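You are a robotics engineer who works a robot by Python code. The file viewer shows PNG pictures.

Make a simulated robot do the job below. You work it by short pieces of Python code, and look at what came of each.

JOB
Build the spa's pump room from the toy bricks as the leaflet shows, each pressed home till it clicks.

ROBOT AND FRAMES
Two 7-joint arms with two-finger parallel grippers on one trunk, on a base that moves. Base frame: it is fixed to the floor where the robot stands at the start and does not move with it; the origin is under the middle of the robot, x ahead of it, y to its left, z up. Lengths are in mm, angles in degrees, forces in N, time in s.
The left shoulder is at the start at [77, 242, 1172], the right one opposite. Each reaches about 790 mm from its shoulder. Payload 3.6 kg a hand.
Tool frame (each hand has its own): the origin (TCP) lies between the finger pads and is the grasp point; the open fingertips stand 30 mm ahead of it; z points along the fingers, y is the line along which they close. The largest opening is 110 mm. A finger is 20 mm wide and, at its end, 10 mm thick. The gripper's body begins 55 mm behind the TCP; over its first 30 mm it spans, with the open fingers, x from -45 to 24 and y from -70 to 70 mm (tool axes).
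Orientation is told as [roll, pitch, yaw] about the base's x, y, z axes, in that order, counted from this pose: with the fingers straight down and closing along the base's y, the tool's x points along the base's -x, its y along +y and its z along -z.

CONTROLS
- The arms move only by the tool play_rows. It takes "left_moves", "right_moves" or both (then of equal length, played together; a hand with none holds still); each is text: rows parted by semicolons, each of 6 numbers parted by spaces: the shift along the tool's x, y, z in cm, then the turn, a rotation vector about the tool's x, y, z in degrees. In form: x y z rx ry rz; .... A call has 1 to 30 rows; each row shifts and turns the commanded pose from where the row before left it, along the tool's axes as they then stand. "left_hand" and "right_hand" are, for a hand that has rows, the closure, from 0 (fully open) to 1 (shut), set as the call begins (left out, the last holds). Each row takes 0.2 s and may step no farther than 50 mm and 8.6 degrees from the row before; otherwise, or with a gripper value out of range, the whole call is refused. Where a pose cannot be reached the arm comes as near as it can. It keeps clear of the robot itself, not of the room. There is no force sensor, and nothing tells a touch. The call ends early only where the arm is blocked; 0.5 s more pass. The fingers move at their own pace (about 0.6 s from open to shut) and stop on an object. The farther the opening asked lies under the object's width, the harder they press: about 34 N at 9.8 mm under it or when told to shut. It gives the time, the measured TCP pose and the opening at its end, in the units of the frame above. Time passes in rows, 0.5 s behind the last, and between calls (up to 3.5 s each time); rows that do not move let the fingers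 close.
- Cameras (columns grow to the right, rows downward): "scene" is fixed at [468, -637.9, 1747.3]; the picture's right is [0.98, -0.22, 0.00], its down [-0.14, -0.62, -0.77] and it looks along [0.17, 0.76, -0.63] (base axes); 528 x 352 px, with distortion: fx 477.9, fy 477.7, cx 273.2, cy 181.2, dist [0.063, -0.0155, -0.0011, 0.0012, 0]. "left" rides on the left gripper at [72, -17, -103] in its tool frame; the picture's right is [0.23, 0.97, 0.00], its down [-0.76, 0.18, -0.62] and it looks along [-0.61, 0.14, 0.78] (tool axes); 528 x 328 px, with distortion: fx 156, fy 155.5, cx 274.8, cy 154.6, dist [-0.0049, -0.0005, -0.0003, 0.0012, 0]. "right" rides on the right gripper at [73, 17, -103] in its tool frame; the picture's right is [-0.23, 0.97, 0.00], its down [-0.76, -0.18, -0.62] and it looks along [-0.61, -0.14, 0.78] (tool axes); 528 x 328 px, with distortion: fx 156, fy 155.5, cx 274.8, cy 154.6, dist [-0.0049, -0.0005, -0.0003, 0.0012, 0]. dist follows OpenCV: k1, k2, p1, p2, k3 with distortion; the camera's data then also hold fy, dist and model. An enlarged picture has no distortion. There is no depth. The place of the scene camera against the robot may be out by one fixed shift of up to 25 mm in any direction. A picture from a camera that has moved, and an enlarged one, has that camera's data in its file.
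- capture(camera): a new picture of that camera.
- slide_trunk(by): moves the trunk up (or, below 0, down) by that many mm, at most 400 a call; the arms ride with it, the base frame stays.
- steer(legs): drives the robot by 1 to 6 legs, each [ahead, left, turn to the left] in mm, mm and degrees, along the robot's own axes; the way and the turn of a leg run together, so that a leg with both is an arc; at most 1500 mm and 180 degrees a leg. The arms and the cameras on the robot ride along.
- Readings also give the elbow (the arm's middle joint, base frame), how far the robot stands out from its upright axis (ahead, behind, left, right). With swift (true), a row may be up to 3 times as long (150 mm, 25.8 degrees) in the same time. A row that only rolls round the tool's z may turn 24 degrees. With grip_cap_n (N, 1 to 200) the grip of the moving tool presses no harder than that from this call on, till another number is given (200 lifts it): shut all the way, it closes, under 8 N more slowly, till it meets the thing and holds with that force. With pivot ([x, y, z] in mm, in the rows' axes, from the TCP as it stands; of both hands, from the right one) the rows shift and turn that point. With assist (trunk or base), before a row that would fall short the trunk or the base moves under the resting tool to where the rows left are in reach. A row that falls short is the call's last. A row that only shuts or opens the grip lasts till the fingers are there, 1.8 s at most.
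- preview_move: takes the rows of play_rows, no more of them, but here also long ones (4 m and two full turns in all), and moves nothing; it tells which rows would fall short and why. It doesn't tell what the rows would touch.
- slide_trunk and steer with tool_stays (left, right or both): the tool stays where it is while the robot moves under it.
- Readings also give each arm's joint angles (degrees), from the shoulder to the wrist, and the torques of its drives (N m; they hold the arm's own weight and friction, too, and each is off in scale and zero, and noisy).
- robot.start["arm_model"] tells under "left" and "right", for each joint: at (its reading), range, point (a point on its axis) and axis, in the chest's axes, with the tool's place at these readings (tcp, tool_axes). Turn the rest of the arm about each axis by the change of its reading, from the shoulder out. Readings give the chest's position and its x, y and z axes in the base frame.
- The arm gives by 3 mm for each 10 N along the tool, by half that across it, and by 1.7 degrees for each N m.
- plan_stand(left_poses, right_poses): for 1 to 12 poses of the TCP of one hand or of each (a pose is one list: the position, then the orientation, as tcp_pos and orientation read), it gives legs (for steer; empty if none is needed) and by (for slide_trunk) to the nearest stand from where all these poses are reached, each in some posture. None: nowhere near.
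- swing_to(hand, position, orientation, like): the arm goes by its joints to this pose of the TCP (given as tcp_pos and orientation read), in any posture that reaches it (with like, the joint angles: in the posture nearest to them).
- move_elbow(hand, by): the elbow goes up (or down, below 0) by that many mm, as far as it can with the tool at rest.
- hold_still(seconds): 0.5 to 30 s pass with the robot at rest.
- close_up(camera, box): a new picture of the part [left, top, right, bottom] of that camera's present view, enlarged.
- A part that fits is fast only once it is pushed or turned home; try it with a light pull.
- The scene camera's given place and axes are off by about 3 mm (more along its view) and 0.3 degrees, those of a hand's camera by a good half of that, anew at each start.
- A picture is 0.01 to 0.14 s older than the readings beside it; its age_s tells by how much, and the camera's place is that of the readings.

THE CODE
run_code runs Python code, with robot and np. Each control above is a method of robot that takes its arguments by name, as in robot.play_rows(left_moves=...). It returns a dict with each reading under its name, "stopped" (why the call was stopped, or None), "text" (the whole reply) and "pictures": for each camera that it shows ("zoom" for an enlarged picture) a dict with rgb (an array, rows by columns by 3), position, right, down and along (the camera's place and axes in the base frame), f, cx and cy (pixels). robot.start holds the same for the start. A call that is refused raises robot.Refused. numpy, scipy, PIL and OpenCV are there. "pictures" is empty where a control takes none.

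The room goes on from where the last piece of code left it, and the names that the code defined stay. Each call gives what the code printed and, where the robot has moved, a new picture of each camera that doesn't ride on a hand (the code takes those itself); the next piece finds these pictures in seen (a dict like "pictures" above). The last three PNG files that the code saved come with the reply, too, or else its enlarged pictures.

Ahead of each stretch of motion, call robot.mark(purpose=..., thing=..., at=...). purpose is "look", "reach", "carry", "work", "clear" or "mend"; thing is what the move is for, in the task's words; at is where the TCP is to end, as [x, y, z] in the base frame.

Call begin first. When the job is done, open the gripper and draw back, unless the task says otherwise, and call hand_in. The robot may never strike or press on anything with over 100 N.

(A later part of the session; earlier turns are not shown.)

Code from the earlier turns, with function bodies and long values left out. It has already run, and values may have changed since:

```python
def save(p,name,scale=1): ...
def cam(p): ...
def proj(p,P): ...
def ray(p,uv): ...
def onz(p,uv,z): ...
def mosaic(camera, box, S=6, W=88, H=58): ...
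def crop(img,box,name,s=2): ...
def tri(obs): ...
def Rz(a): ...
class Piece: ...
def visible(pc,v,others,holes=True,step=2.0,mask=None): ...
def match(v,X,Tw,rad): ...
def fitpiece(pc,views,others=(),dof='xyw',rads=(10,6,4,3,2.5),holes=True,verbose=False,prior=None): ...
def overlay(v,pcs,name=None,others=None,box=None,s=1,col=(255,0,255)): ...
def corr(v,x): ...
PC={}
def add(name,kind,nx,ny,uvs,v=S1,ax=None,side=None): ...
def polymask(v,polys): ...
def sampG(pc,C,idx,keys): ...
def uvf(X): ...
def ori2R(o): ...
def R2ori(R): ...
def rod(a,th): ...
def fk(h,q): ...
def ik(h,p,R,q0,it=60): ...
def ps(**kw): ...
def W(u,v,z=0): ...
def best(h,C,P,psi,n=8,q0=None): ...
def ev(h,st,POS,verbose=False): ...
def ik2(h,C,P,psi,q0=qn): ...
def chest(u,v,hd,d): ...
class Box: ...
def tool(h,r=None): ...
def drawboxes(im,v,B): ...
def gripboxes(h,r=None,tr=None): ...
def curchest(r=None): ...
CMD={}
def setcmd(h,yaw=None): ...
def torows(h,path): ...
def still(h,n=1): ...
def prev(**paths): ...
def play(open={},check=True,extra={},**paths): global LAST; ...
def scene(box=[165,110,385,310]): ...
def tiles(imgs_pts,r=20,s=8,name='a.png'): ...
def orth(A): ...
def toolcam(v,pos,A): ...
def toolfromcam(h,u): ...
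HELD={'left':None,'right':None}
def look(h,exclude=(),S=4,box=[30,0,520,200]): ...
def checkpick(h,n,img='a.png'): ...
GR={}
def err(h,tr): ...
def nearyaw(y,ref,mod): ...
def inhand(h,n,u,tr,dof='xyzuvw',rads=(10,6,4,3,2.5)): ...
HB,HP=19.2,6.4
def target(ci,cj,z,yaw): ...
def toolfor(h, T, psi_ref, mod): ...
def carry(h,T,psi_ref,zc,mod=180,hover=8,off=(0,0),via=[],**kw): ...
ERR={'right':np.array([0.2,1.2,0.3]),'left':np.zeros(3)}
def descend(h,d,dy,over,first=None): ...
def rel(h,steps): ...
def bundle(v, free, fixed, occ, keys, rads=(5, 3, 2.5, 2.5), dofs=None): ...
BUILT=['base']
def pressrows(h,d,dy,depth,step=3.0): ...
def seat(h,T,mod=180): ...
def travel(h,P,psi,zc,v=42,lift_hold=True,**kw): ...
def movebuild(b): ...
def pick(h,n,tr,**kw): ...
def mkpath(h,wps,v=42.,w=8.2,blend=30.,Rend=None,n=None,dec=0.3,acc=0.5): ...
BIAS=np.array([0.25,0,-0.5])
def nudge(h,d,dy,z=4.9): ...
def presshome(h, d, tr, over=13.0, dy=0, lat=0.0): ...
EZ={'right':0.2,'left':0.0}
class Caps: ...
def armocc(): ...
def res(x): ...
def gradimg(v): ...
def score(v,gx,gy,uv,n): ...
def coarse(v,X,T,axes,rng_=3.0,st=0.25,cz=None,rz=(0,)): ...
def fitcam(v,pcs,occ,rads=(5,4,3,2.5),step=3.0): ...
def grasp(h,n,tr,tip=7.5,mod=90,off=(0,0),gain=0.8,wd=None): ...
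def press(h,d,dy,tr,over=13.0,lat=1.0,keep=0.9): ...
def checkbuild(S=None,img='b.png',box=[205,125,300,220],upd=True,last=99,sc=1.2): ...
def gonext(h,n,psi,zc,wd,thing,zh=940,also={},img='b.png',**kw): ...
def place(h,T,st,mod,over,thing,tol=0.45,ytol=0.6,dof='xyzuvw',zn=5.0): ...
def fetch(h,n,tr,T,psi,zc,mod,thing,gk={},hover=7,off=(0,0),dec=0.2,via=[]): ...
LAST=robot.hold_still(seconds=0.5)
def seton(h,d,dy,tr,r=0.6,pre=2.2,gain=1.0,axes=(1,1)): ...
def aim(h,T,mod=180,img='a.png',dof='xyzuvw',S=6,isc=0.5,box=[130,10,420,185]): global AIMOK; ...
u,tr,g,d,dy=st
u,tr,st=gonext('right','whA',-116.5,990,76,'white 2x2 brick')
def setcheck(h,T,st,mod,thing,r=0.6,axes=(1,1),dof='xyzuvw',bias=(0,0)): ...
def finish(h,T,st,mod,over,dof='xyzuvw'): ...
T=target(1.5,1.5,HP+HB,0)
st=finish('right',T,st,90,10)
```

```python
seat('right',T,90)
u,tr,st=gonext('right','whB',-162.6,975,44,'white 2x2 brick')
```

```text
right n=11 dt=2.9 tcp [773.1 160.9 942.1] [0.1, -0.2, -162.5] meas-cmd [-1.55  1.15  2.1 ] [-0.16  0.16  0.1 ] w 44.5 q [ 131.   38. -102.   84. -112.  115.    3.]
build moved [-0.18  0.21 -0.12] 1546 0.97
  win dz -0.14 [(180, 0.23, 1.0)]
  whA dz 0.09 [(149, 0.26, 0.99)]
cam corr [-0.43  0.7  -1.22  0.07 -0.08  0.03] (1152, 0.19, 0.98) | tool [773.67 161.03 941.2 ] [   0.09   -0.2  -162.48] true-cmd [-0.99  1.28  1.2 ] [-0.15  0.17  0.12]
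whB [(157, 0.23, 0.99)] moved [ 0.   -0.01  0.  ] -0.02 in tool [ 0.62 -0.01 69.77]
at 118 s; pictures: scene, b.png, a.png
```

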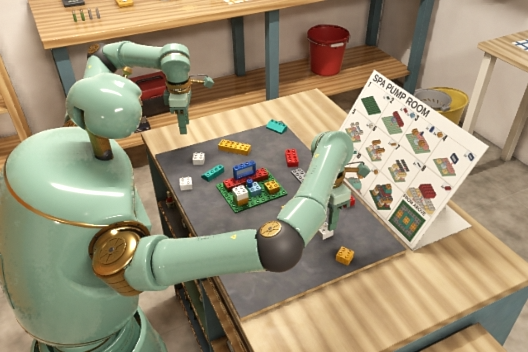

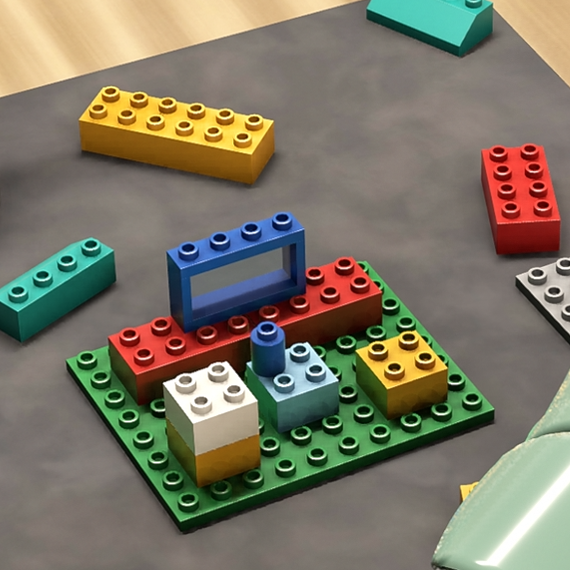

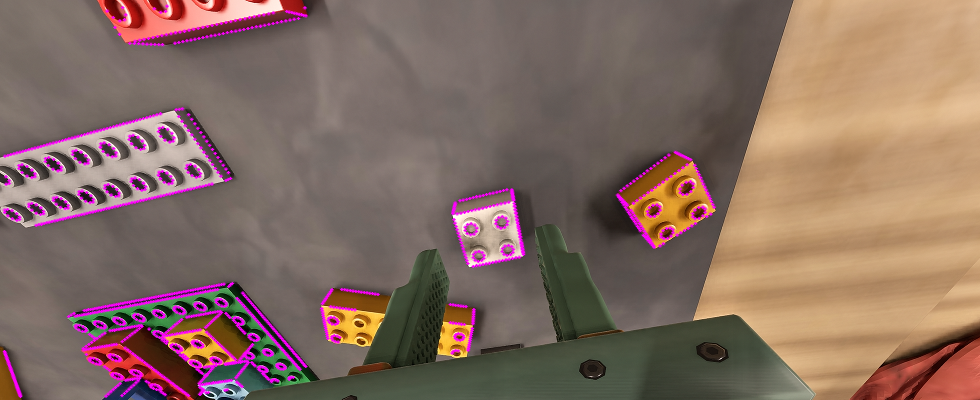

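```python
EZ['right']=0.4
T=target(7.5,1.5,HP+HB,0)
st=fetch('right','whB',tr,T,-164.5,962,90,'white 2x2 brick')
st=setcheck('right',T,st,90,'white 2x2 brick')
st=finish('right',T,st,90,10)
```

```text
right n=4 dt=1.2 tcp [775.4 163.2 910.9] [0.1, -0.2, -162.6] meas-cmd [0.56 3.19 2.93] [-0.16  0.16  0.11] w 44.5 q [ 128.   39. -101.   86. -112.  112.    6.]
right n=1 dt=0.7 tcp [774.  162.6 910.7] [0.1, -0.2, -162.6] meas-cmd [-0.84  2.59  2.73] [-0.16  0.16  0.11] w 30.4 q [ 128.   39. -102.   86. -112.  112.    6.]
cam corr [-2.29  0.84 -0.68 -0.01 -0.    0.01] (687, 0.18, 0.98) | tool [774.18 161.32 909.06] [   0.09   -0.21 -162.52] true-cmd [-0.66  1.31  1.09] [-0.15  0.17  0.19]
whB xyw [(106, 0.3, 0.95)] world [774.08 161.35 871.43] [  0.     0.   -72.87] in tool [ 0.05 -0.12 37.63] [ 0.21  0.09 89.65]
right n=10 dt=2.5 tcp [678.9 349.2 942.2] [0.1, 0.0, -163.8] meas-cmd [-2.23  2.13  0.84] [-0.1  -0.03 -0.01] w 30.4 q [ 128.   13.  -94.   82. -110.  114.   29.]
 cam corr [-0.75  0.09 -1.31  0.01 -0.07  0.02] (679, 0.35, 0.96) true-cmd [-1.69  1.26  0.94] [-0.07  0.    0.17]
  whB [(107, 0.31, 0.95)] slip [-0.03  0.28 -0.08] 
  TO TARGET [ 1.1   0.07 -7.72] dyaw -0.5 tilt [-0.33 -0.12] | if no slip [ 1.07 -0.21 -7.64] -0.17
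right n=9 dt=1.8 tcp [681.  348.5 939.2] [0.1, -0.3, -164.1] meas-cmd [-1.17  1.06  3.32] [-0.18  0.26  0.09] w 30.4 q [ 127.   13.  -94.   82. -110.  114.   29.]
 cam corr [-1.61 -0.83 -1.17  0.15  0.11  0.01] (604, 0.33, 0.96) true-cmd [-1.42  1.08  1.84] [-0.1   0.22 -0.03]
  whB [(106, 0.27, 0.97)] slip [-0.07  0.18  0.03] 
  TO TARGET [-0.03  0.13 -3.03] dyaw 0.23 tilt [-0.12  0.07] | if no slip [-0.1  -0.05 -3.06] 0.43
right n=7 dt=1.6 tcp [680.5 349.3 935.4] [0.1, -0.2, -164.0] meas-cmd [-1.67  1.86  2.01] [-0.15  0.16  0.19] w 30.4 q [ 127.   13.  -94.   82. -111.  114.   30.]
 cam corr [-0.8  -0.37 -1.62  0.05 -0.04 -0.  ] (616, 0.32, 0.96) true-cmd [-1.48  1.11  1.02] [-0.09  0.09  0.01]
  whB [(106, 0.2, 0.95)] slip [ 0.1   0.28 -0.25] 
  TO TARGET [-0.23  0.18  0.  ] dyaw 0.06 tilt [-0.26 -0.14] | if no slip [-0.13 -0.09  0.25] 0.39
SEATED
at 126 s; pictures: scene, a.png
```

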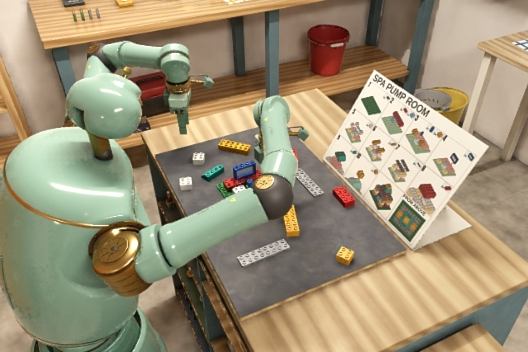

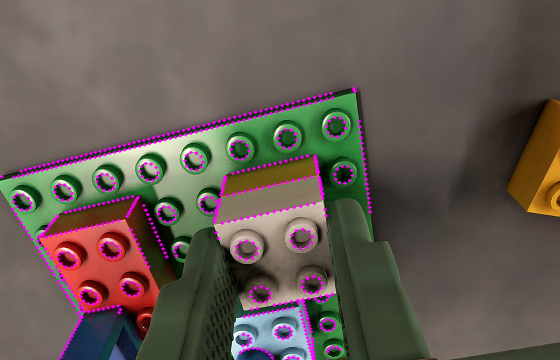

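```python
seat('right',T,90)
pr=still('right',1)+travel('right',W(745,-100,975),-95.8,975)
pc=PC['whC'];P=np.array([*(pc.t-ERR['left'])[:2],940])
pl=still('left',4)+mkpath('left',[([P[0],P[1],970],168.5),(P,168.5)],v=30,blend=20)
robot.mark(purpose='reach',thing='white 2x2 brick',at=[*pc.t[:2],909])
play(left=pl,right=pr,open={'right':44})
checkbuild(last=2,sc=1.0)
u,tr,st=checkpick('left','whC')
```

```text
left n=13 dt=3.2 tcp [496.9 535.3 941.6] [0.1, -0.2, 168.7] meas-cmd [ 0.02 -1.14  1.6 ] [-0.06  0.22  0.2 ] w 44.4 q [ 136.   52.  -95.  127. -105.  114.   12.]
right n=13 dt=3.2 tcp [743.5 104.1 976.8] [-0.3, 0.1, -96.0] meas-cmd [-1.13  1.37  1.8 ] [ 0.13  0.29 -0.2 ] w 44.3 q [ 142.   48. -109.   93. -107.  117.  -67.]
build moved [0.4  0.15 0.15] 1464 0.97
  whA dz 0.1 [(149, 0.28, 0.99)]
  whB dz 0.26 [(107, 0.24, 1.0)]
cam corr [ 0.26 -0.42  1.84  0.12 -0.05 -0.22] (588, 0.27, 0.95) | tool [497.48 535.97 940.41] [ -0.01  -0.21 168.53] true-cmd [ 0.6  -0.47  0.41] [0.05 0.2  0.03]
whC [(157, 0.25, 0.99)] moved [0.06 0.02 0.  ] -0.19 in tool [-0.4   0.57 68.98]
at 129 s; pictures: scene, b.png, a.png
```

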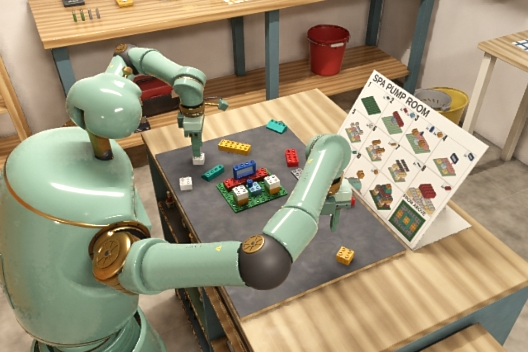

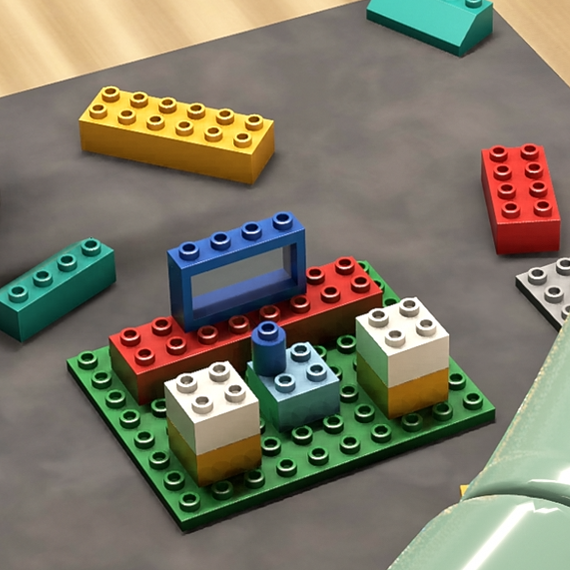

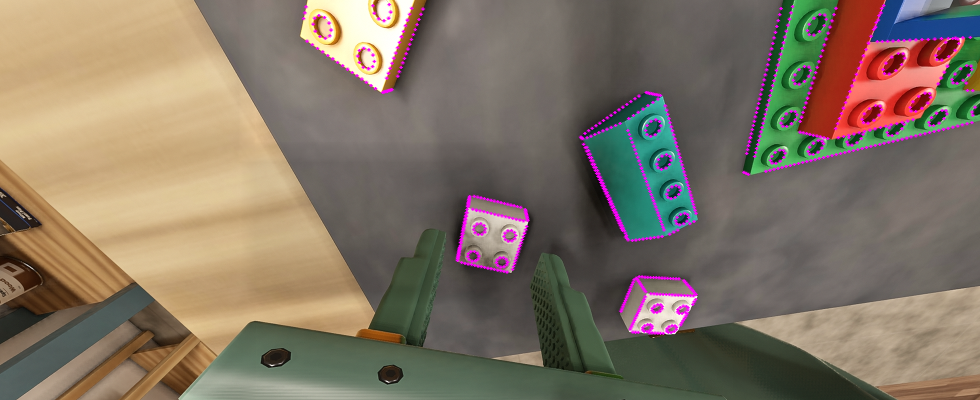

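```python
ERR['left']=np.array([0.3,-0.8,-0.4])
T=target(7.5,5.5,HP+HB,0)
st=fetch('left','whC',tr,T,195.5,1000,90,'white 2x2 brick',off=(3.2,0),dec=0.15)
```

```text
left n=4 dt=1.1 tcp [496.  535.9 907.4] [0.2, -0.2, 168.2] meas-cmd [-0.25 -0.03 -1.2 ] [-0.16  0.24 -0.1 ] w 44.4 q [ 131.   52.  -96.  130. -108.  110.   15.]
left n=1 dt=0.9 tcp [496.4 535.6 907.7] [0.1, -0.2, 168.3] meas-cmd [ 0.15 -0.33 -0.9 ] [-0.06  0.22 -0.  ] w 30.8 q [ 131.   52.  -96.  130. -108.  110.   15.]
cam corr [ 0.01 -1.24  1.15  0.13 -0.11 -0.14] (464, 0.25, 0.97) | tool [496.37 535.14 908.55] [ -0.01  -0.24 168.08] true-cmd [ 0.11 -0.79 -0.05] [ 0.06  0.23 -0.22]
whC xyw [(106, 0.31, 0.99)] world [496.55 535.07 871.43] [  0.    0.  -11.7] in tool [ 0.34  0.04 37.12] [  -0.01   -0.24 -179.78]
left n=13 dt=3.1 tcp [665.5 411.1 943.1] [0.2, -0.1, -164.2] meas-cmd [-0.27 -0.83  1.55] [-0.22  0.04  0.01] w 30.8 q [ 130.   15.  -96.   83. -107.  112.   33.]
 cam corr [-0.07  0.26  0.41  0.01 -0.12 -0.15] (662, 0.25, 0.97) true-cmd [ 0.1  -0.61  0.61] [-0.27  0.07 -0.1 ]
  whC [(107, 0.2, 0.96)] slip [-0.04 -0.06 -0.09] 
  TO TARGET [-2.93 -0.14 -8.1 ] dyaw 0.19 tilt [-0.24 -0.08] | if no slip [-2.97 -0.08 -8.01] 0.1
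at 134 s; pictures: scene, a.png
```

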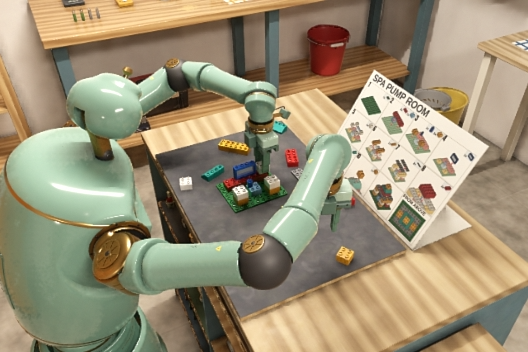

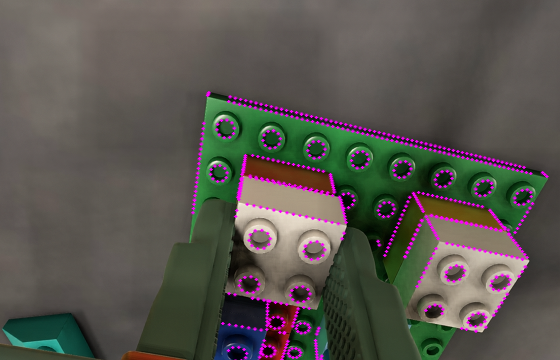

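```python
st=setcheck('left',T,st,90,'white 2x2 brick',r=0.55)
st=finish('left',T,st,90,10)
```

```text
left n=9 dt=2.0 tcp [663.9 411.2 937. ] [0.2, 0.0, -164.2] meas-cmd [0.91 0.21 0.93] [-0.19 -0.05 -0.14] w 30.8 q [ 129.   15.  -96.   84. -108.  111.   34.]
 cam corr [ 0.25 -0.16  0.61  0.15  0.02 -0.06] (638, 0.26, 0.99) true-cmd [-0.2  -0.58  0.93] [-0.15 -0.01 -0.15]
  whC [(107, 0.23, 0.92)] slip [ 0.02 -0.12 -0.16] 
  TO TARGET [ 0.16 -0.24 -3.01] dyaw 0.14 tilt [-0.02 -0.23] | if no slip [ 0.18 -0.12 -2.84] 0.0
left n=7 dt=1.5 tcp [663.9 411.4 934.2] [0.1, 0.0, -164.2] meas-cmd [0.91 0.41 0.81] [-0.1  -0.03 -0.14] w 30.8 q [ 129.   15.  -96.   84. -108.  111.   34.]
 cam corr [ 0.38 -0.74 -0.1   0.03 -0.08  0.06] (623, 0.28, 0.98) true-cmd [-0.18 -0.59  0.36] [-0.14 -0.04 -0.11]
  whC [(107, 0.25, 0.91)] slip [ 0.02 -0.15 -0.2 ] 
  TO TARGET [ 0.12 -0.25  0.21] dyaw 0.11 tilt [ 0.03 -0.23] | if no slip [ 0.14 -0.1   0.41] -0.04
SEATED
at 138 s; pictures: scene, a.png
```

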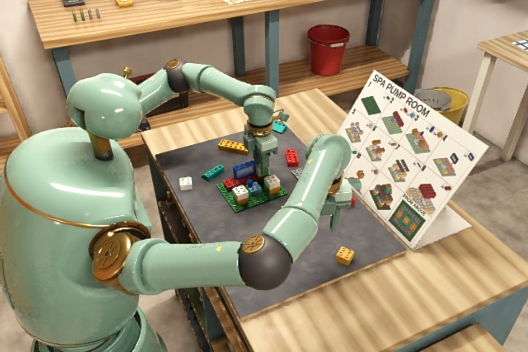

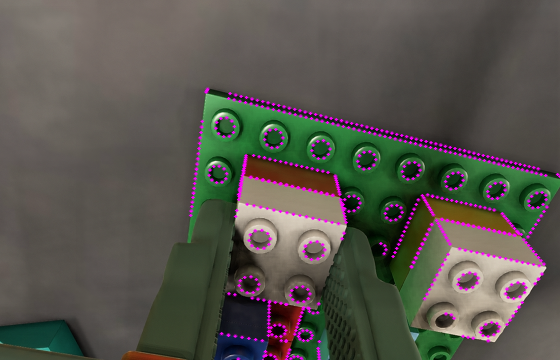

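```python
seat('left',T,90)
u,tr,st=gonext('left','whD',178.2,998,44,'white 2x2 brick')
```

```text
left n=12 dt=3.0 tcp [450.6 426.8 941.2] [-0.1, -0.2, 178.2] meas-cmd [1.1  0.71 1.2 ] [ 0.11  0.2  -0.  ] w 44.7 q [ 131.   34.  -83.  134. -100.  111.   50.]
build moved [ 0.19  0.13 -0.08] 1509 0.97
  whB dz 0.22 [(105, 0.27, 1.0)]
  whC dz 0.04 [(123, 0.2, 1.0)]
cam corr [ 0.08 -1.55  0.94  0.21 -0.43 -0.19] (177, 0.21, 0.99) | tool [449.1  425.87 940.17] [ -0.32   0.14 178.03] true-cmd [-0.4  -0.22  0.17] [ 0.32 -0.15 -0.17]
whD [(157, 0.24, 1.0)] moved [0.13 0.24 0.  ] -0.03 in tool [ 0.68  0.69 68.73]
at 141 s; pictures: scene, b.png, a.png
```

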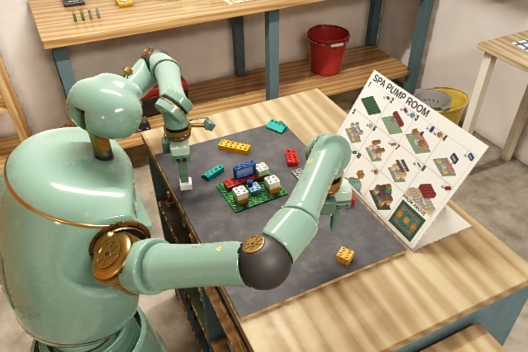

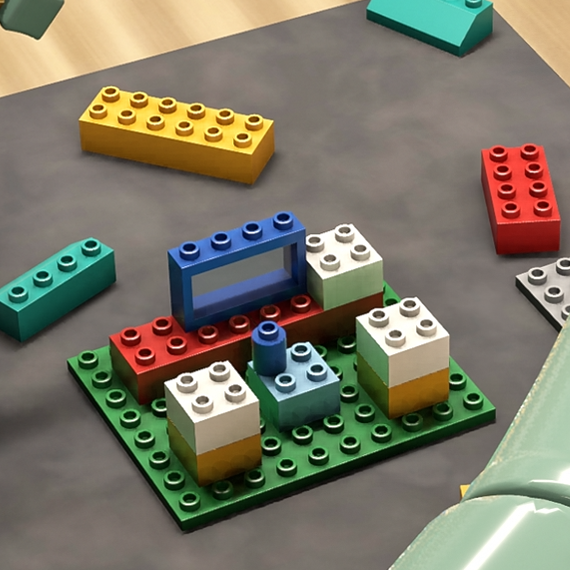

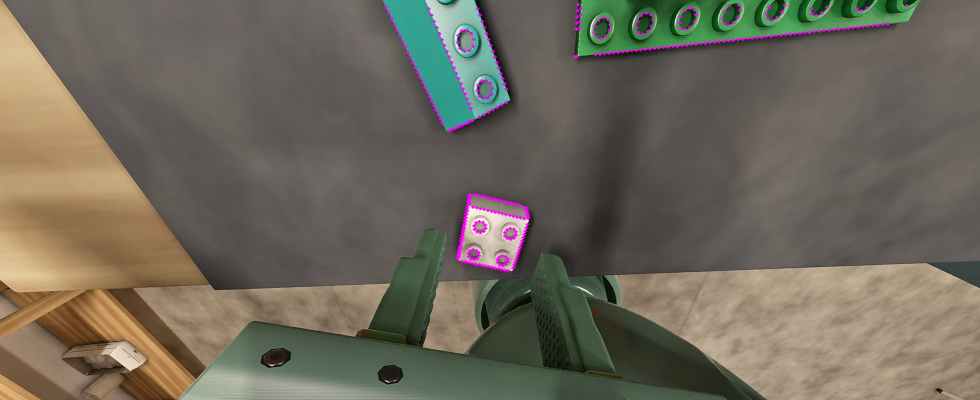

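```python
T=target(1.5,5.5,HP+HB,0)
st=fetch('left','whD',tr,T,195.5,968,90,'white 2x2 brick',off=(-3.5,0),dec=0.15)
```

```text
left n=4 dt=1.1 tcp [451.9 424.7 908.9] [0.0, -0.2, 178.3] meas-cmd [ 1.65 -1.02  0.1 ] [0.01 0.2  0.03] w 44.7 q [ 127.   33.  -86.  137. -104.  108.   53.]
left n=1 dt=0.9 tcp [452.  425.  908.6] [0.0, -0.2, 178.2] meas-cmd [ 1.75 -0.72 -0.2 ] [ 0.01  0.2  -0.07] w 30.5 q [ 127.   33.  -86.  137. -104.  108.   53.]
cam corr [-0.77 -1.83  0.03  0.17 -0.56 -0.19] (156, 0.22, 0.96) | tool [450.91 425.38 908.1 ] [ -0.21   0.12 178.04] true-cmd [ 0.66 -0.34 -0.69] [ 0.21 -0.13 -0.23]
whD xyw [(104, 0.31, 1.0)] world [450.02 425.48 871.43] [ 0.    0.   88.21] in tool [-0.98  0.06 36.67] [  0.12   0.21 -89.82]
left n=9 dt=2.4 tcp [569.  383.6 940.4] [0.0, 0.0, -164.3] meas-cmd [ 0.47 -0.61 -0.7 ] [ 0.    0.   -0.05] w 30.5 q [ 130.   20.  -90.  107. -106.  111.   53.]
 cam corr [ 0.13  1.09  0.17  0.13  0.02 -0.08] (1284, 0.49, 0.87) true-cmd [ 0.29 -0.56 -0.33] [ 0.04  0.11 -0.34]
  whD [(86, 0.28, 0.98)] slip [ 0.05 -0.08 -0.01] 
  TO TARGET [ 3.45 -0.36 -7.09] dyaw 0.33 tilt [-0.03 -0.15] | if no slip [ 3.5  -0.29 -7.07] 0.34
at 145 s; pictures: scene, a.png
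```

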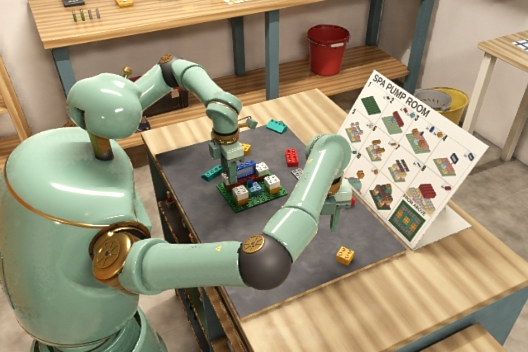

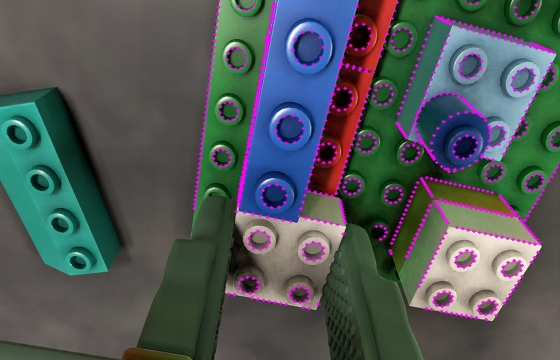

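```python
st=setcheck('left',T,st,90,'white 2x2 brick',r=0.55)
st=finish('left',T,st,90,10)
```

```text
left n=9 dt=1.9 tcp [573.9 383.6 936.9] [-0.1, -0.2, -163.8] meas-cmd [ 1.95 -1.21  1.21] [0.04 0.22 0.19] w 30.5 q [ 129.   20.  -90.  106. -106.  111.   53.]
 cam corr [ 0.96  0.06  1.07 -0.01  0.   -0.27] (1252, 0.5, 0.86) true-cmd [ 0.2  -0.4   1.11] [ 0.02  0.2  -0.2 ]
  whD [(82, 0.38, 0.93)] slip [ 0.28 -0.2  -0.29] 
  TO TARGET [-0.12 -0.3  -3.39] dyaw -0.13 tilt [ 0.12 -0.28] | if no slip [ 0.16 -0.1  -3.1 ] -0.06
left n=7 dt=1.7 tcp [572.9 384.2 933.8] [0.2, 0.0, -163.9] meas-cmd [ 0.95 -0.61  0.99] [-0.19 -0.06  0.09] w 30.5 q [ 129.   20.  -90.  107. -107.  110.   53.]
 cam corr [ 0.93  1.97  1.08  0.04  0.08 -0.21] (1229, 0.5, 0.86) true-cmd [ 0.11 -0.38  0.57] [-0.03  0.07 -0.2 ]
  whD [(77, 0.32, 0.9)] slip [ 0.31 -0.21 -0.38] 
  TO TARGET [-0.15 -0.29 -0.06] dyaw -0.13 tilt [ 0.01 -0.36] | if no slip [ 0.16 -0.08  0.32] -0.06
SEATED
at 149 s; pictures: scene, a.png
```

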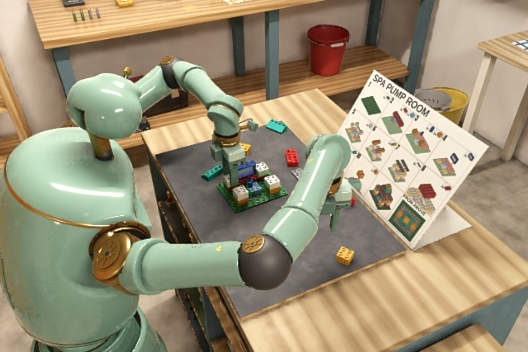

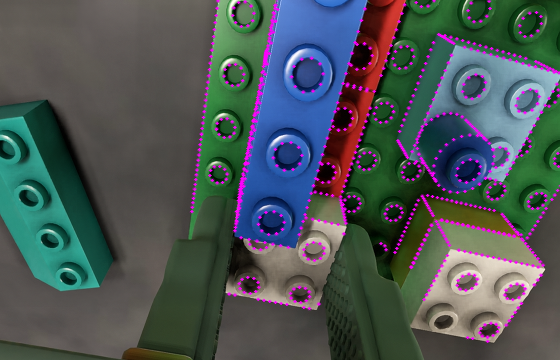

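```python
seat('left',T,90)
u,tr,st=gonext('left','y6A',148.6,995,44,'yellow 2x6 brick')
```

```text
left n=12 dt=3.0 tcp [610.6 571.7 939.5] [0.1, -0.2, 148.8] meas-cmd [ 0.26  0.35 -0.5 ] [0.02 0.22 0.2 ] w 44.4 q [ 136.   42. -103.  100. -106.  111.  -25.]
build moved [ 0.05 -0.53  0.13] 1582 0.97
  whC dz 0.05 [(123, 0.2, 1.0)]
  whD dz 0.03 [(149, 0.2, 0.99)]
cam corr [ 1.05 -0.36 -0.05  0.16 -0.07 -0.14] (598, 0.31, 0.91) | tool [610.23 571.41 940.09] [ -0.03  -0.12 148.67] true-cmd [-0.11  0.05  0.09] [0.08 0.08 0.07]
y6A [(328, 0.27, 0.98)] moved [0.08 0.08 0.  ] -0.06 in tool [ 0.96  0.44 68.66]
at 152 s; pictures: scene, b.png, a.png
```

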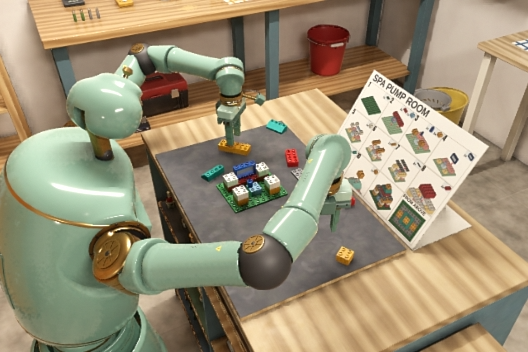

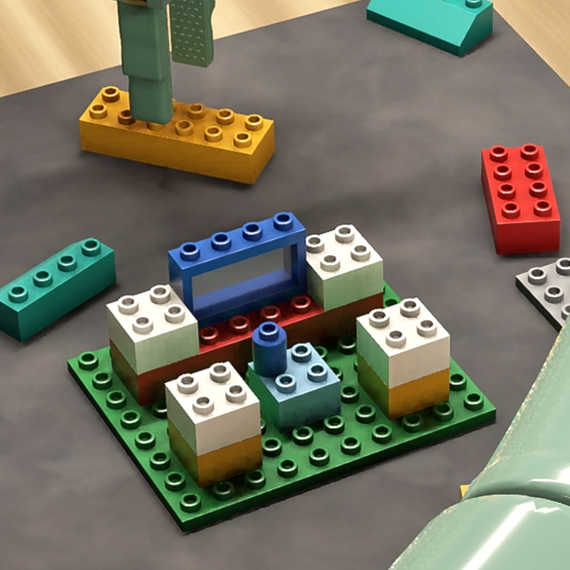

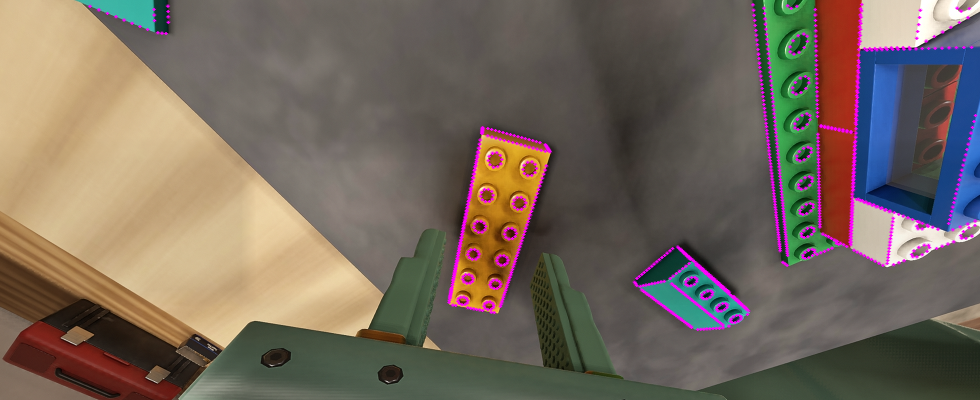

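```python
ERR['left']=np.array([-0.3,-0.8,-0.3])
T=target(1.5,3.5,HP+2*HB,90)
st=fetch('left','y6A',tr,T,105.5,998,180,'yellow 2x6 brick',off=(-2.8,0),dec=0.15,gk=dict(mod=180))
```

```text
left n=4 dt=1.1 tcp [610.1 572.  909.2] [0.1, -0.1, 148.4] meas-cmd [-0.7   1.41  0.34] [-0.03  0.14 -0.07] w 44.4 q [ 132.   43. -104.  102. -108.  107.  -22.]
left n=1 dt=1.1 tcp [610.1 571.8 909.6] [0.2, -0.2, 148.5] meas-cmd [-0.7   1.21  0.74] [-0.07  0.28  0.03] w 30.5 q [ 132.   42. -104.  102. -108.  107.  -23.]
cam corr [ 0.22 -0.1   0.58  0.22 -0.08 -0.17] (492, 0.28, 0.94) | tool [610.2  569.99 909.55] [  0.01  -0.2  148.28] true-cmd [-0.6  -0.6   0.69] [ 0.1   0.18 -0.19]
y6A xyw [(242, 0.4, 0.88)] world [610.36 569.73 871.43] [  0.     0.   -31.35] in tool [ 0.41  0.13 38.11] [   0.01   -0.2  -179.63]
left n=12 dt=2.7 tcp [577.6 352.8 962.3] [0.2, -0.1, 105.6] meas-cmd [-0.15 -0.29  0.66] [ 0.04  0.22 -0.08] w 30.5 q [ 135.   14.  -93.  100. -100.  108.  -37.]
 cam corr [-0.98 -3.    0.63  0.22 -0.18 -0.07] (1340, 0.41, 0.93) true-cmd [-0.46 -1.16  0.36] [ 0.24 -0.01 -0.26]
  y6A [(238, 0.29, 0.95)] slip [-0.21  0.   -0.14] 
  TO TARGET [ 3.01 -0.05 -7.8 ] dyaw 0.38 tilt [0.23 0.24] | if no slip [ 3.01  0.16 -7.66] 0.26
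at 157 s; pictures: scene, a.png
```

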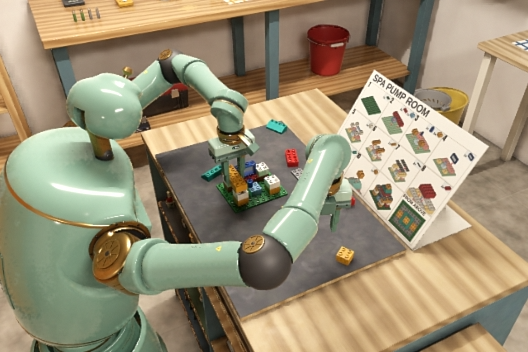

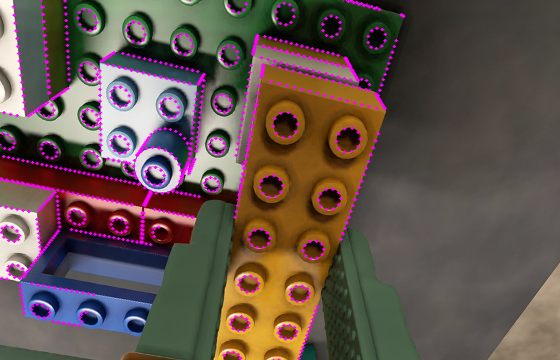

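```python
st=setcheck('left',T,st,180,'yellow 2x6 brick',r=0.55)
st=finish('left',T,st,180,13.5)
```

```text
left n=9 dt=1.9 tcp [581.1 353.1 957.6] [0.2, -0.1, 106.2] meas-cmd [ 0.45 -0.77  1.39] [0.04 0.22 0.21] w 30.5 q [ 135.   13.  -93.  100. -100.  108.  -37.]
 cam corr [-2.89 -3.22  0.6   0.15 -0.3  -0.44] (1310, 0.42, 0.93) true-cmd [-0.65 -0.91  0.98] [ 0.2   0.09 -0.29]
  y6A [(230, 0.47, 0.75)] slip [ 0.72 -0.36 -1.22] 
  TO TARGET [-0.18  0.64 -4.06] dyaw -0.11 tilt [-0.63 -0.08] | if no slip [ 0.18 -0.09 -2.84] -0.01
  !!! poor fit
NOT ENTERED / unsure
at 158 s; pictures: scene, a.png
```

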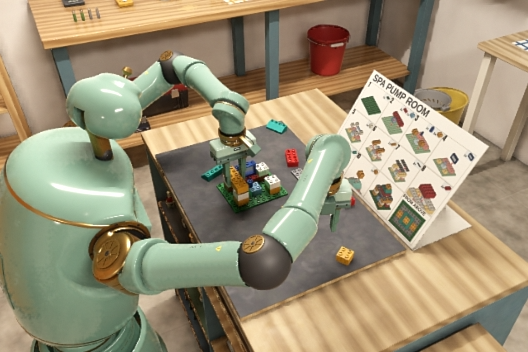

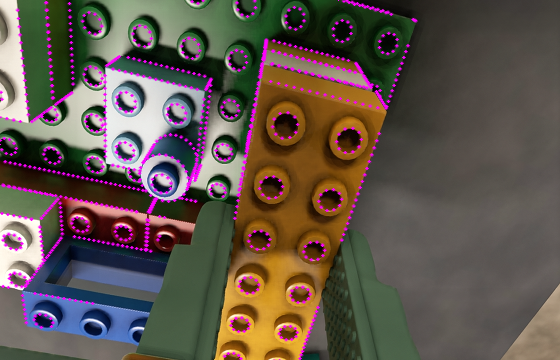

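```python
def aim(h,T,mod=180,img='a.png',dof='xyzuvw',S=6,isc=0.5,box=[130,10,420,185]):
    n=HELD[h];pc=PC[n]
    v=mosaic(h,box,S=S,W=528//S,H=328//S)
    tr=toolfromcam(h,v);pc.t=tr[0]+tr[1]@GR[h][0];pc.R=tr[1]@GR[h][1]
    occ=list(PC.values())+gripboxes(h,tr=tr)
    u,x,st=fitcam(v,[PC[k] for k in BUILT],occ,rads=(6,5,4,3,3),step=2)
    tr=toolfromcam(h,u);t0=tr[0]+tr[1]@GR[h][0];R0=tr[1]@GR[h][1];pc.t,pc.R=t0,R0
    d0=T[0]-pc.t;dy0=nearyaw(T[1],pc.yaw,mod)-pc.yaw
    e,er=err(h,tr);print(' cam corr',x,st,'true-cmd',e,np.degrees(er))
    occ=[o for o in PC.values()]+gripboxes(h,tr=tr);cands=[]
    for k,rads in((1,(3,3,3)),(2,(4,3,3)),(1,(7,5,3,3))):
        pc.t=t0+tr[1]@BIAS*k;pc.R=R0;s2=fitpiece(pc,[u],occ,dof=dof,rads=rads);cands.append((s2[0][2]-s2[0][1]*0.3,s2,pc.t,pc.R))
    _,st2,pc.t,pc.R=max(cands,key=lambda c:c[0])
    tfit=pc.t-tr[1]@BIAS*('z' in dof)
    g=(tr[1].T@(tfit-tr[0]),tr[1].T@pc.R)
    d=T[0]-tfit;dy=nearyaw(T[1],pc.yaw,mod)-pc.yaw
    tl=np.degrees(np.cross([0,0,1],pc.R[:,2]))@PC['base'].R
    print(' ',n,st2,'slip',g[0]-GR[h][0],'\n  TO TARGET',PC['base'].R.T@d,'dyaw',round(dy,2),'tilt',tl[:2],'| if no slip',PC['base'].R.T@d0,round(dy0,2))
    if img:
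        c=proj(u,pc.t)[0];overlay(u,[PC[k] for k in BUILT]+[pc],img,others=occ,box=[c[0]-560,c[1]-460,c[0]+560,c[1]+260],s=isc)
    global AIMOK; AIMOK=st[2]>0.8 and st2[0][2]>0.8
    if not AIMOK: print('  !!! poor fit')
    return u,tr,g,d,dy
st=aim('left',T)
```

```text
cam corr [-2.88 -3.23  0.6   0.15 -0.29 -0.44] (1307, 0.42, 0.92) true-cmd [-0.65 -0.91  0.99] [ 0.2   0.09 -0.3 ]
  y6A [(238, 0.28, 0.97)] slip [-0.17  0.02 -0.21] 
  TO TARGET [ 0.2  -0.26 -3.06] dyaw 0.07 tilt [0.16 0.45] | if no slip [ 0.18 -0.09 -2.85] -0.01
at 158 s; pictures: a.png
```

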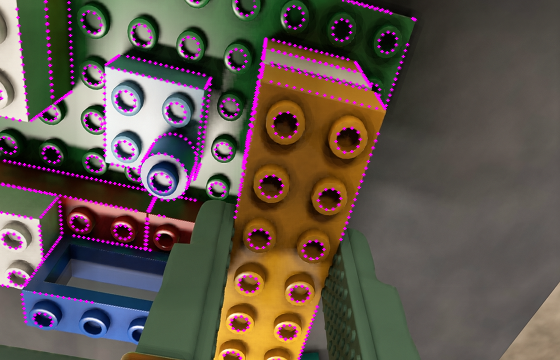

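```python
st=finish('left',T,st,180,13.5)
```

```text
left n=8 dt=1.9 tcp [580.8 352.5 953.9] [0.1, 0.0, 106.0] meas-cmd [ 0.15 -1.37  0.36] [-0.03  0.1   0.01] w 30.5 q [ 134.   14.  -93.  100. -100.  108.  -36.]
 cam corr [-0.31 -2.88  1.61  0.08 -0.25 -0.33] (1372, 0.43, 0.93) true-cmd [-0.7  -0.91  0.05] [ 0.15 -0.16 -0.23]
  y6A [(238, 0.31, 0.93)] slip [-0.19 -0.16 -0.29] 
  TO TARGET [-0.08 -0.21  0.47] dyaw 0.03 tilt [ 0.17 -0.28] | if no slip [ 0.08 -0.03  0.76] -0.08
SEATED
at 160 s; pictures: scene, a.png
```

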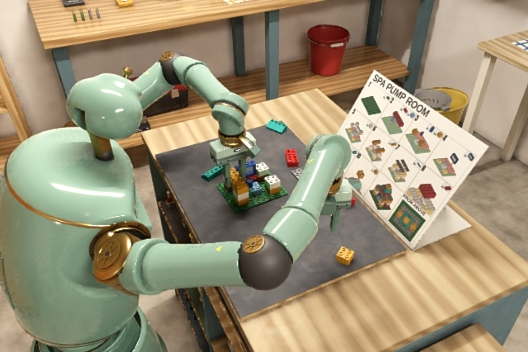

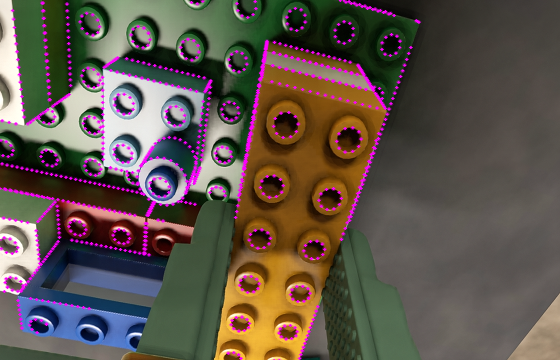

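```python
seat('left',T)
pl=still('left',1)+travel('left',W(790,440,990),173.3,998)
pc=PC['y6B'];P=np.array([*(pc.t-ERR['right'])[:2],940])
pr=still('right',6)+mkpath('right',[([P[0],P[1],970],pc.yaw),(P,pc.yaw)],v=30,blend=20)
robot.mark(purpose='reach',thing='yellow 2x6 brick',at=[*pc.t[:2],909])
play(left=pl,right=pr,open={'left':44})
checkbuild(last=2,sc=1.0)
u,tr,st=checkpick('right','y6B')
```

```text
left n=14 dt=3.4 tcp [643.1 635.5 990. ] [0.0, -0.1, 173.3] meas-cmd [-0.58  0.38  0.  ] [ 0.01  0.1  -0.  ] w 44.2 q [ 141.   40. -107.   82. -108.  119.  -21.]
right n=14 dt=3.4 tcp [700.  218.3 940.5] [-0.4, 0.0, -95.6] meas-cmd [0.04 3.23 0.5 ] [0.04 0.4  0.22] w 44.3 q [ 134.   36. -101.   98. -106.  110.  -45.]
build moved [0.33 0.04 0.13] 1144 0.97
  whD dz 0.49 [(52, 0.38, 0.96)]
  y6A dz 0.07 [(324, 0.19, 1.0)]
cam corr [-0.05 -0.67 -1.63  0.06  0.25  0.04] (503, 0.26, 0.95) | tool [699.19 216.01 941.22] [ -0.41  -0.02 -95.53] true-cmd [-0.77  0.94  1.22] [0.02 0.41 0.29]
y6B [(328, 0.14, 1.0)] moved [0.08 0.   0.  ] -0.04 in tool [ 0.41  0.72 69.78]
at 164 s; pictures: scene, b.png, a.png
```

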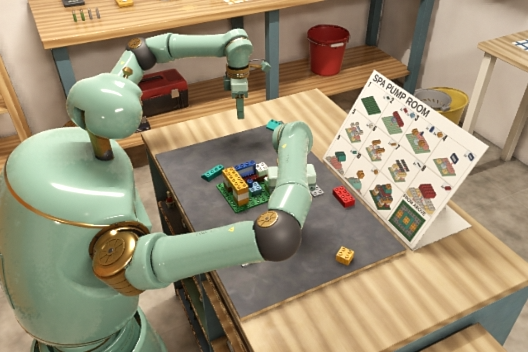

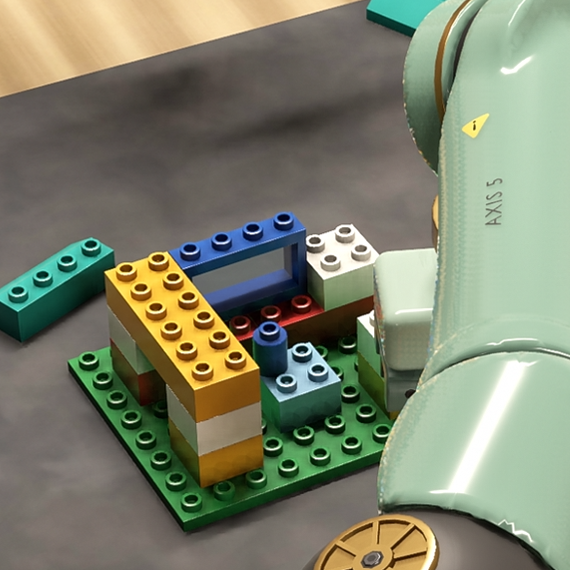

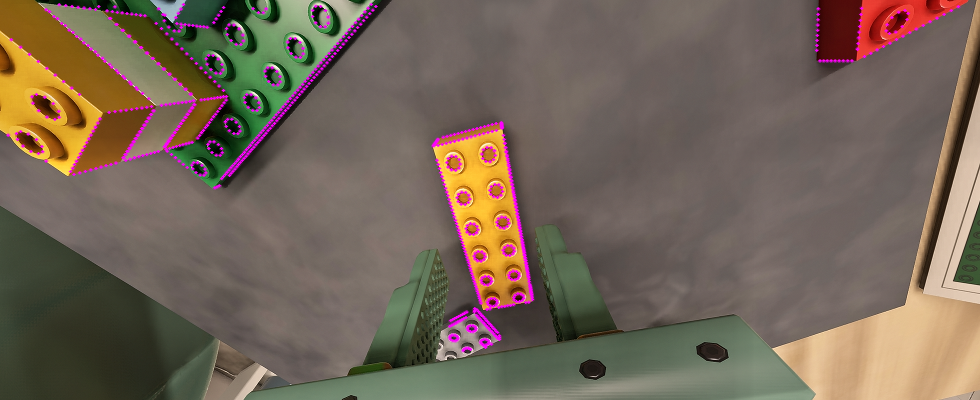

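```python
ERR['right']=np.array([-1.1,1.3,0.5])
T=target(7.5,3.5,HP+2*HB,90)
st=fetch('right','y6B',tr,T,-74.5,996,180,'yellow 2x6 brick',off=(2.8,0),dec=0.15,gk=dict(mod=180))
st=setcheck('right',T,st,180,'yellow 2x6 brick',r=0.55)
st=finish('right',T,st,180,13.5)
```

```text
right n=4 dt=1.2 tcp [700.3 217.9 909.8] [0.2, -0.1, -96.1] meas-cmd [0.24 2.29 1.84] [-0.12 -0.19 -0.01] w 44.3 q [ 130.   36. -102.  101. -108.  107.  -41.]
right n=1 dt=0.7 tcp [700.2 217.8 909.9] [0.2, -0.1, -96.1] meas-cmd [0.14 2.19 1.94] [-0.12 -0.19 -0.01] w 30.2 q [ 130.   36. -102.  101. -108.  107.  -41.]
cam corr [-1.04 -0.74 -1.07  0.23  0.1   0.04] (327, 0.31, 0.92) | tool [699.16 217.27 909.06] [  0.07   0.04 -96.04] true-cmd [-0.9   1.66  1.1 ] [ 0.03 -0.08  0.04]
y6B xyw [(232, 0.22, 1.0)] world [699.08 216.59 871.43] [  0.     0.   -95.92] in tool [-0.71 -0.06 37.63] [-0.07 -0.04  0.12]
right n=11 dt=2.4 tcp [675.  382.9 962.1] [-0.1, -0.1, -73.7] meas-cmd [-1.34  3.4   1.74] [-0.12  0.07  0.25] w 30.2 q [ 134.    6.  -99.   74. -102.  111.  -62.]
 cam corr [ 0.75 -0.45 -1.14 -0.04 -0.06  0.02] (1330, 0.39, 0.88) true-cmd [-0.78  1.93  1.21] [-0.17  0.08  0.34]
  y6B [(232, 0.26, 0.98)] slip [-0.28  0.    0.4 ] 
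  TO TARGET [-3.21 -0.15 -7.31] dyaw -0.29 tilt [-0.05  0.4 ] | if no slip [-3.21 -0.43 -7.71] -0.34
right n=9 dt=1.9 tcp [673.3 381.6 958.2] [-0.2, -0.1, -74.1] meas-cmd [0.01 3.13 2.64] [-0.15  0.17  0.08] w 30.2 q [ 133.    7.  -99.   75. -102.  111.  -61.]
 cam corr [-0.67 -0.43 -0.75  0.01  0.02  0.3 ] (1306, 0.39, 0.88) true-cmd [-0.73  1.87  2.18] [-0.22  0.02  0.34]
  y6B [(232, 0.35, 0.94)] slip [-0.24  0.17  0.33] 
  TO TARGET [-0.22  0.08 -3.55] dyaw -0.05 tilt [-0.07 -0.13] | if no slip [-0.06 -0.16 -3.88] -0.11
right n=8 dt=1.9 tcp [673.1 379.5 954.3] [0.0, 0.0, -74.2] meas-cmd [-0.19  1.03  1.41] [ 0.    0.   -0.02] w 30.2 q [ 133.    7.  -99.   76. -102.  110.  -60.]
 cam corr [-0.61 -0.45 -1.52 -0.02 -0.12  0.36] (1280, 0.38, 0.88) true-cmd [-0.72  1.82  1.13] [-0.02 -0.13  0.33]
  y6B [(232, 0.29, 0.98)] slip [-0.32  0.02  0.31] 
  TO TARGET [-0.19  0.11  0.15] dyaw -0.02 tilt [-0.07  0.13] | if no slip [-0.18 -0.21 -0.16] -0.1
SEATED
at 172 s; pictures: scene, a.png
```

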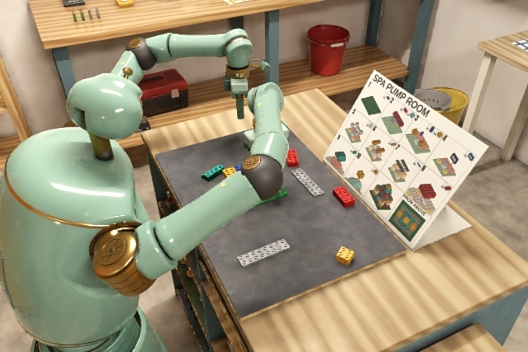

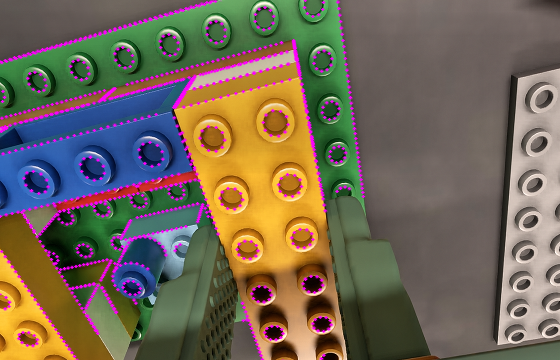

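```python
seat('right',T)
u,tr,st=gonext('right','grA',-164.2,996,44,'grey 2x8 plate',zh=928)
```

```text
right n=17 dt=4.0 tcp [612.7 128.7 929.6] [0.1, -0.1, -164.1] meas-cmd [0.07 2.19 1.6 ] [-0.12  0.07  0.1 ] w 44.3 q [ 134.   56.  -95.  126. -109.  115.   30.]
build moved [-0.03  0.17 -0.32] 413 0.99
  y6A dz 0.06 [(131, 0.18, 0.99)]
  y6B dz 0.0 None
cam corr [-0.38  1.32 -1.08  0.04  0.    0.1 ] (491, 0.24, 0.96) | tool [612.01 127.98 929.51] [   0.04    0.   -163.99] true-cmd [-0.62  1.47  1.51] [-0.04 -0.01  0.21]
grA [(397, 0.14, 0.96)] moved [ 0.17 -0.11  0.  ] 0.08 in tool [-0.38  0.15 58.08]
at 176 s; pictures: scene, b.png, a.png
```

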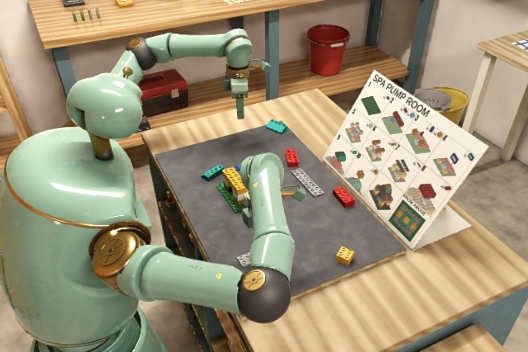

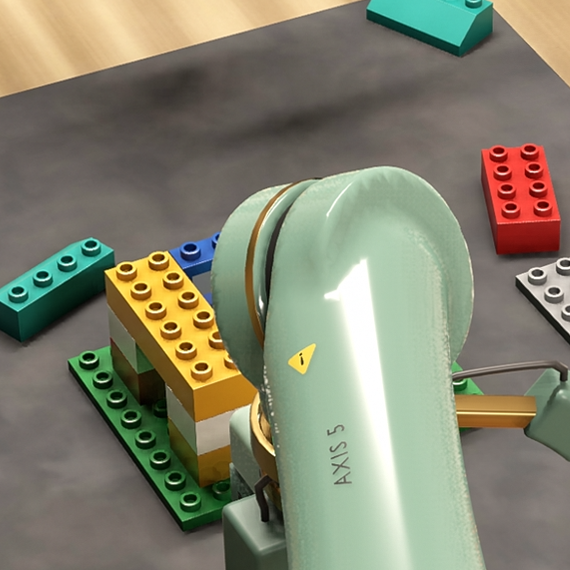

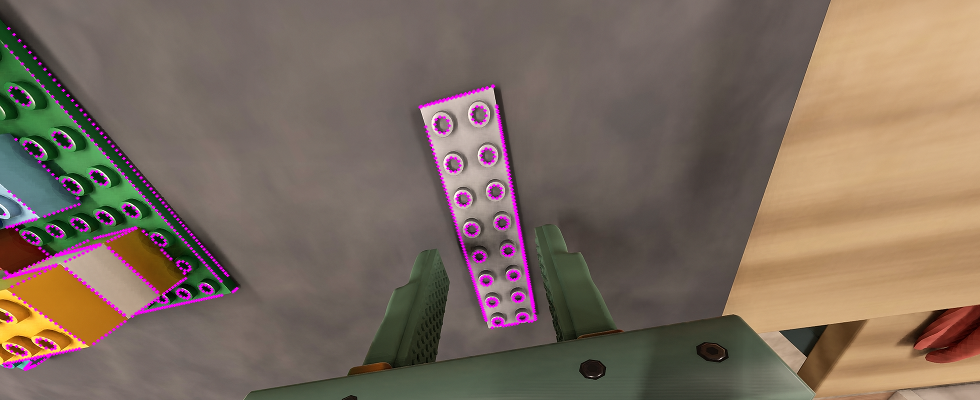

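```python
u,tr=pick('right','grA',tr,tip=0.9,mod=180)
print(LAST['right_joint torques'])
overlay(u,[PC['grA']],'a.png',others=gripboxes('right',tr=tr),box=[700,100,1250,750],s=1.1);
```

```text
right n=4 dt=1.2 tcp [613.4 127.2 902.6] [0.1, 0.0, -164.1] meas-cmd [1.2  0.68 1.47] [-0.1  -0.03  0.21] w 44.3 q [ 130.   57.  -96.  128. -111.  112.   32.]
right n=1 dt=0.6 tcp [611.4 128.8 903.7] [0.1, -0.1, -164.1] meas-cmd [-0.8   2.28  2.57] [-0.12  0.07  0.21] w 30.6 q [ 130.   57.  -96.  128. -111.  112.   32.]
cam corr [-1.3  -0.91 -0.67  0.1  -0.04  0.06] (262, 0.27, 0.95) | tool [611.32 127.68 902.69] [   0.03    0.03 -164.07] true-cmd [-0.89  1.16  1.56] [-0.02 -0.03  0.25]
grA xyw [(272, 0.46, 0.85)] world [611.04 127.79 871.43] [ 0.    0.   15.68] in tool [-0.25 -0.2  31.26] [  0.03   0.03 179.75]
[13.79, -1.37, 4.69, -1.87, -0.05, 0.06, -0.05]
at 178 s; pictures: scene, a.png
```

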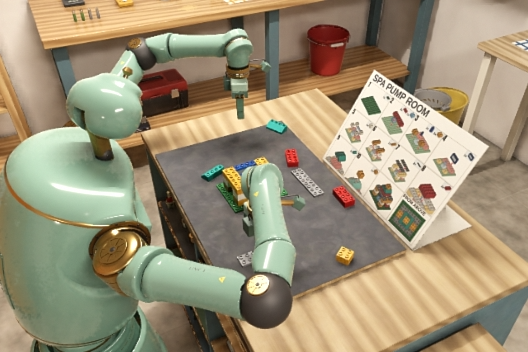

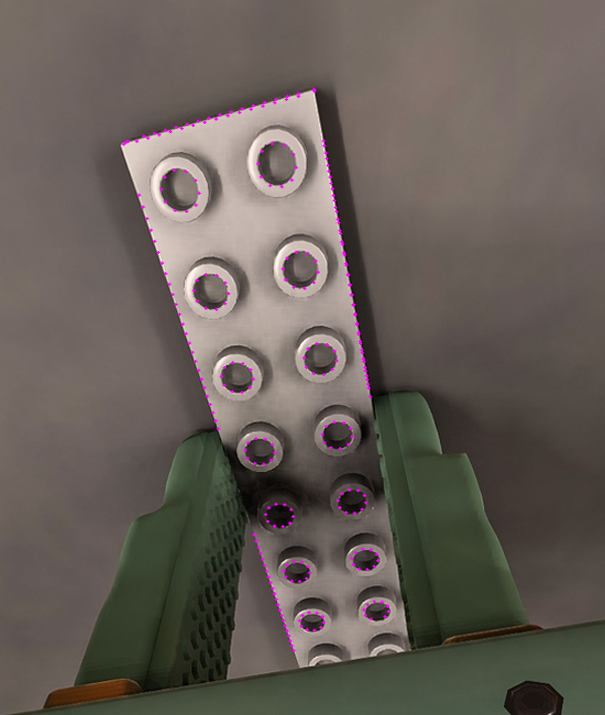

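```python
def bring(h,T,psi,zc,mod,thing,hover=7,off=(0,0),dec=0.2,via=[]):
    p,P=carry(h,T,psi,zc,mod=mod,hover=hover,dec=dec,off=off,via=via)
    robot.mark(purpose='carry',thing=thing,at=[float(x) for x in P])
    play(**{h:p})
    return aim(h,T,mod=mod,isc=0.7)
ERR['right']=np.array([-0.9,1.3,1.0]);EZ['right']=0.9
T=target(4.5,1.5,HP+3*HB,0)
st=bring('right',T,-164.5,996,180,'grey 2x8 plate',hover=7.5)
```

```text
right n=11 dt=2.7 tcp [636.  336.3 975.1] [0.1, -0.1, -163.6] meas-cmd [-0.5   2.38  1.91] [-0.12  0.07  0.28] w 30.6 q [ 132.   16.  -91.   91. -107.  117.   35.]
 cam corr [-0.61  0.03 -1.04  0.09 -0.16  0.02] (961, 0.46, 0.87) true-cmd [-1.13  2.3   1.01] [ 0.01 -0.05  0.25]
  grA [(246, 0.19, 0.98)] slip [-0.01  0.11 -0.34] 
  TO TARGET [-0.07 -0.92 -7.84] dyaw -0.39 tilt [0.53 0.11] | if no slip [-0.08 -1.02 -7.51] -0.25
at 180 s; pictures: scene, a.png
```

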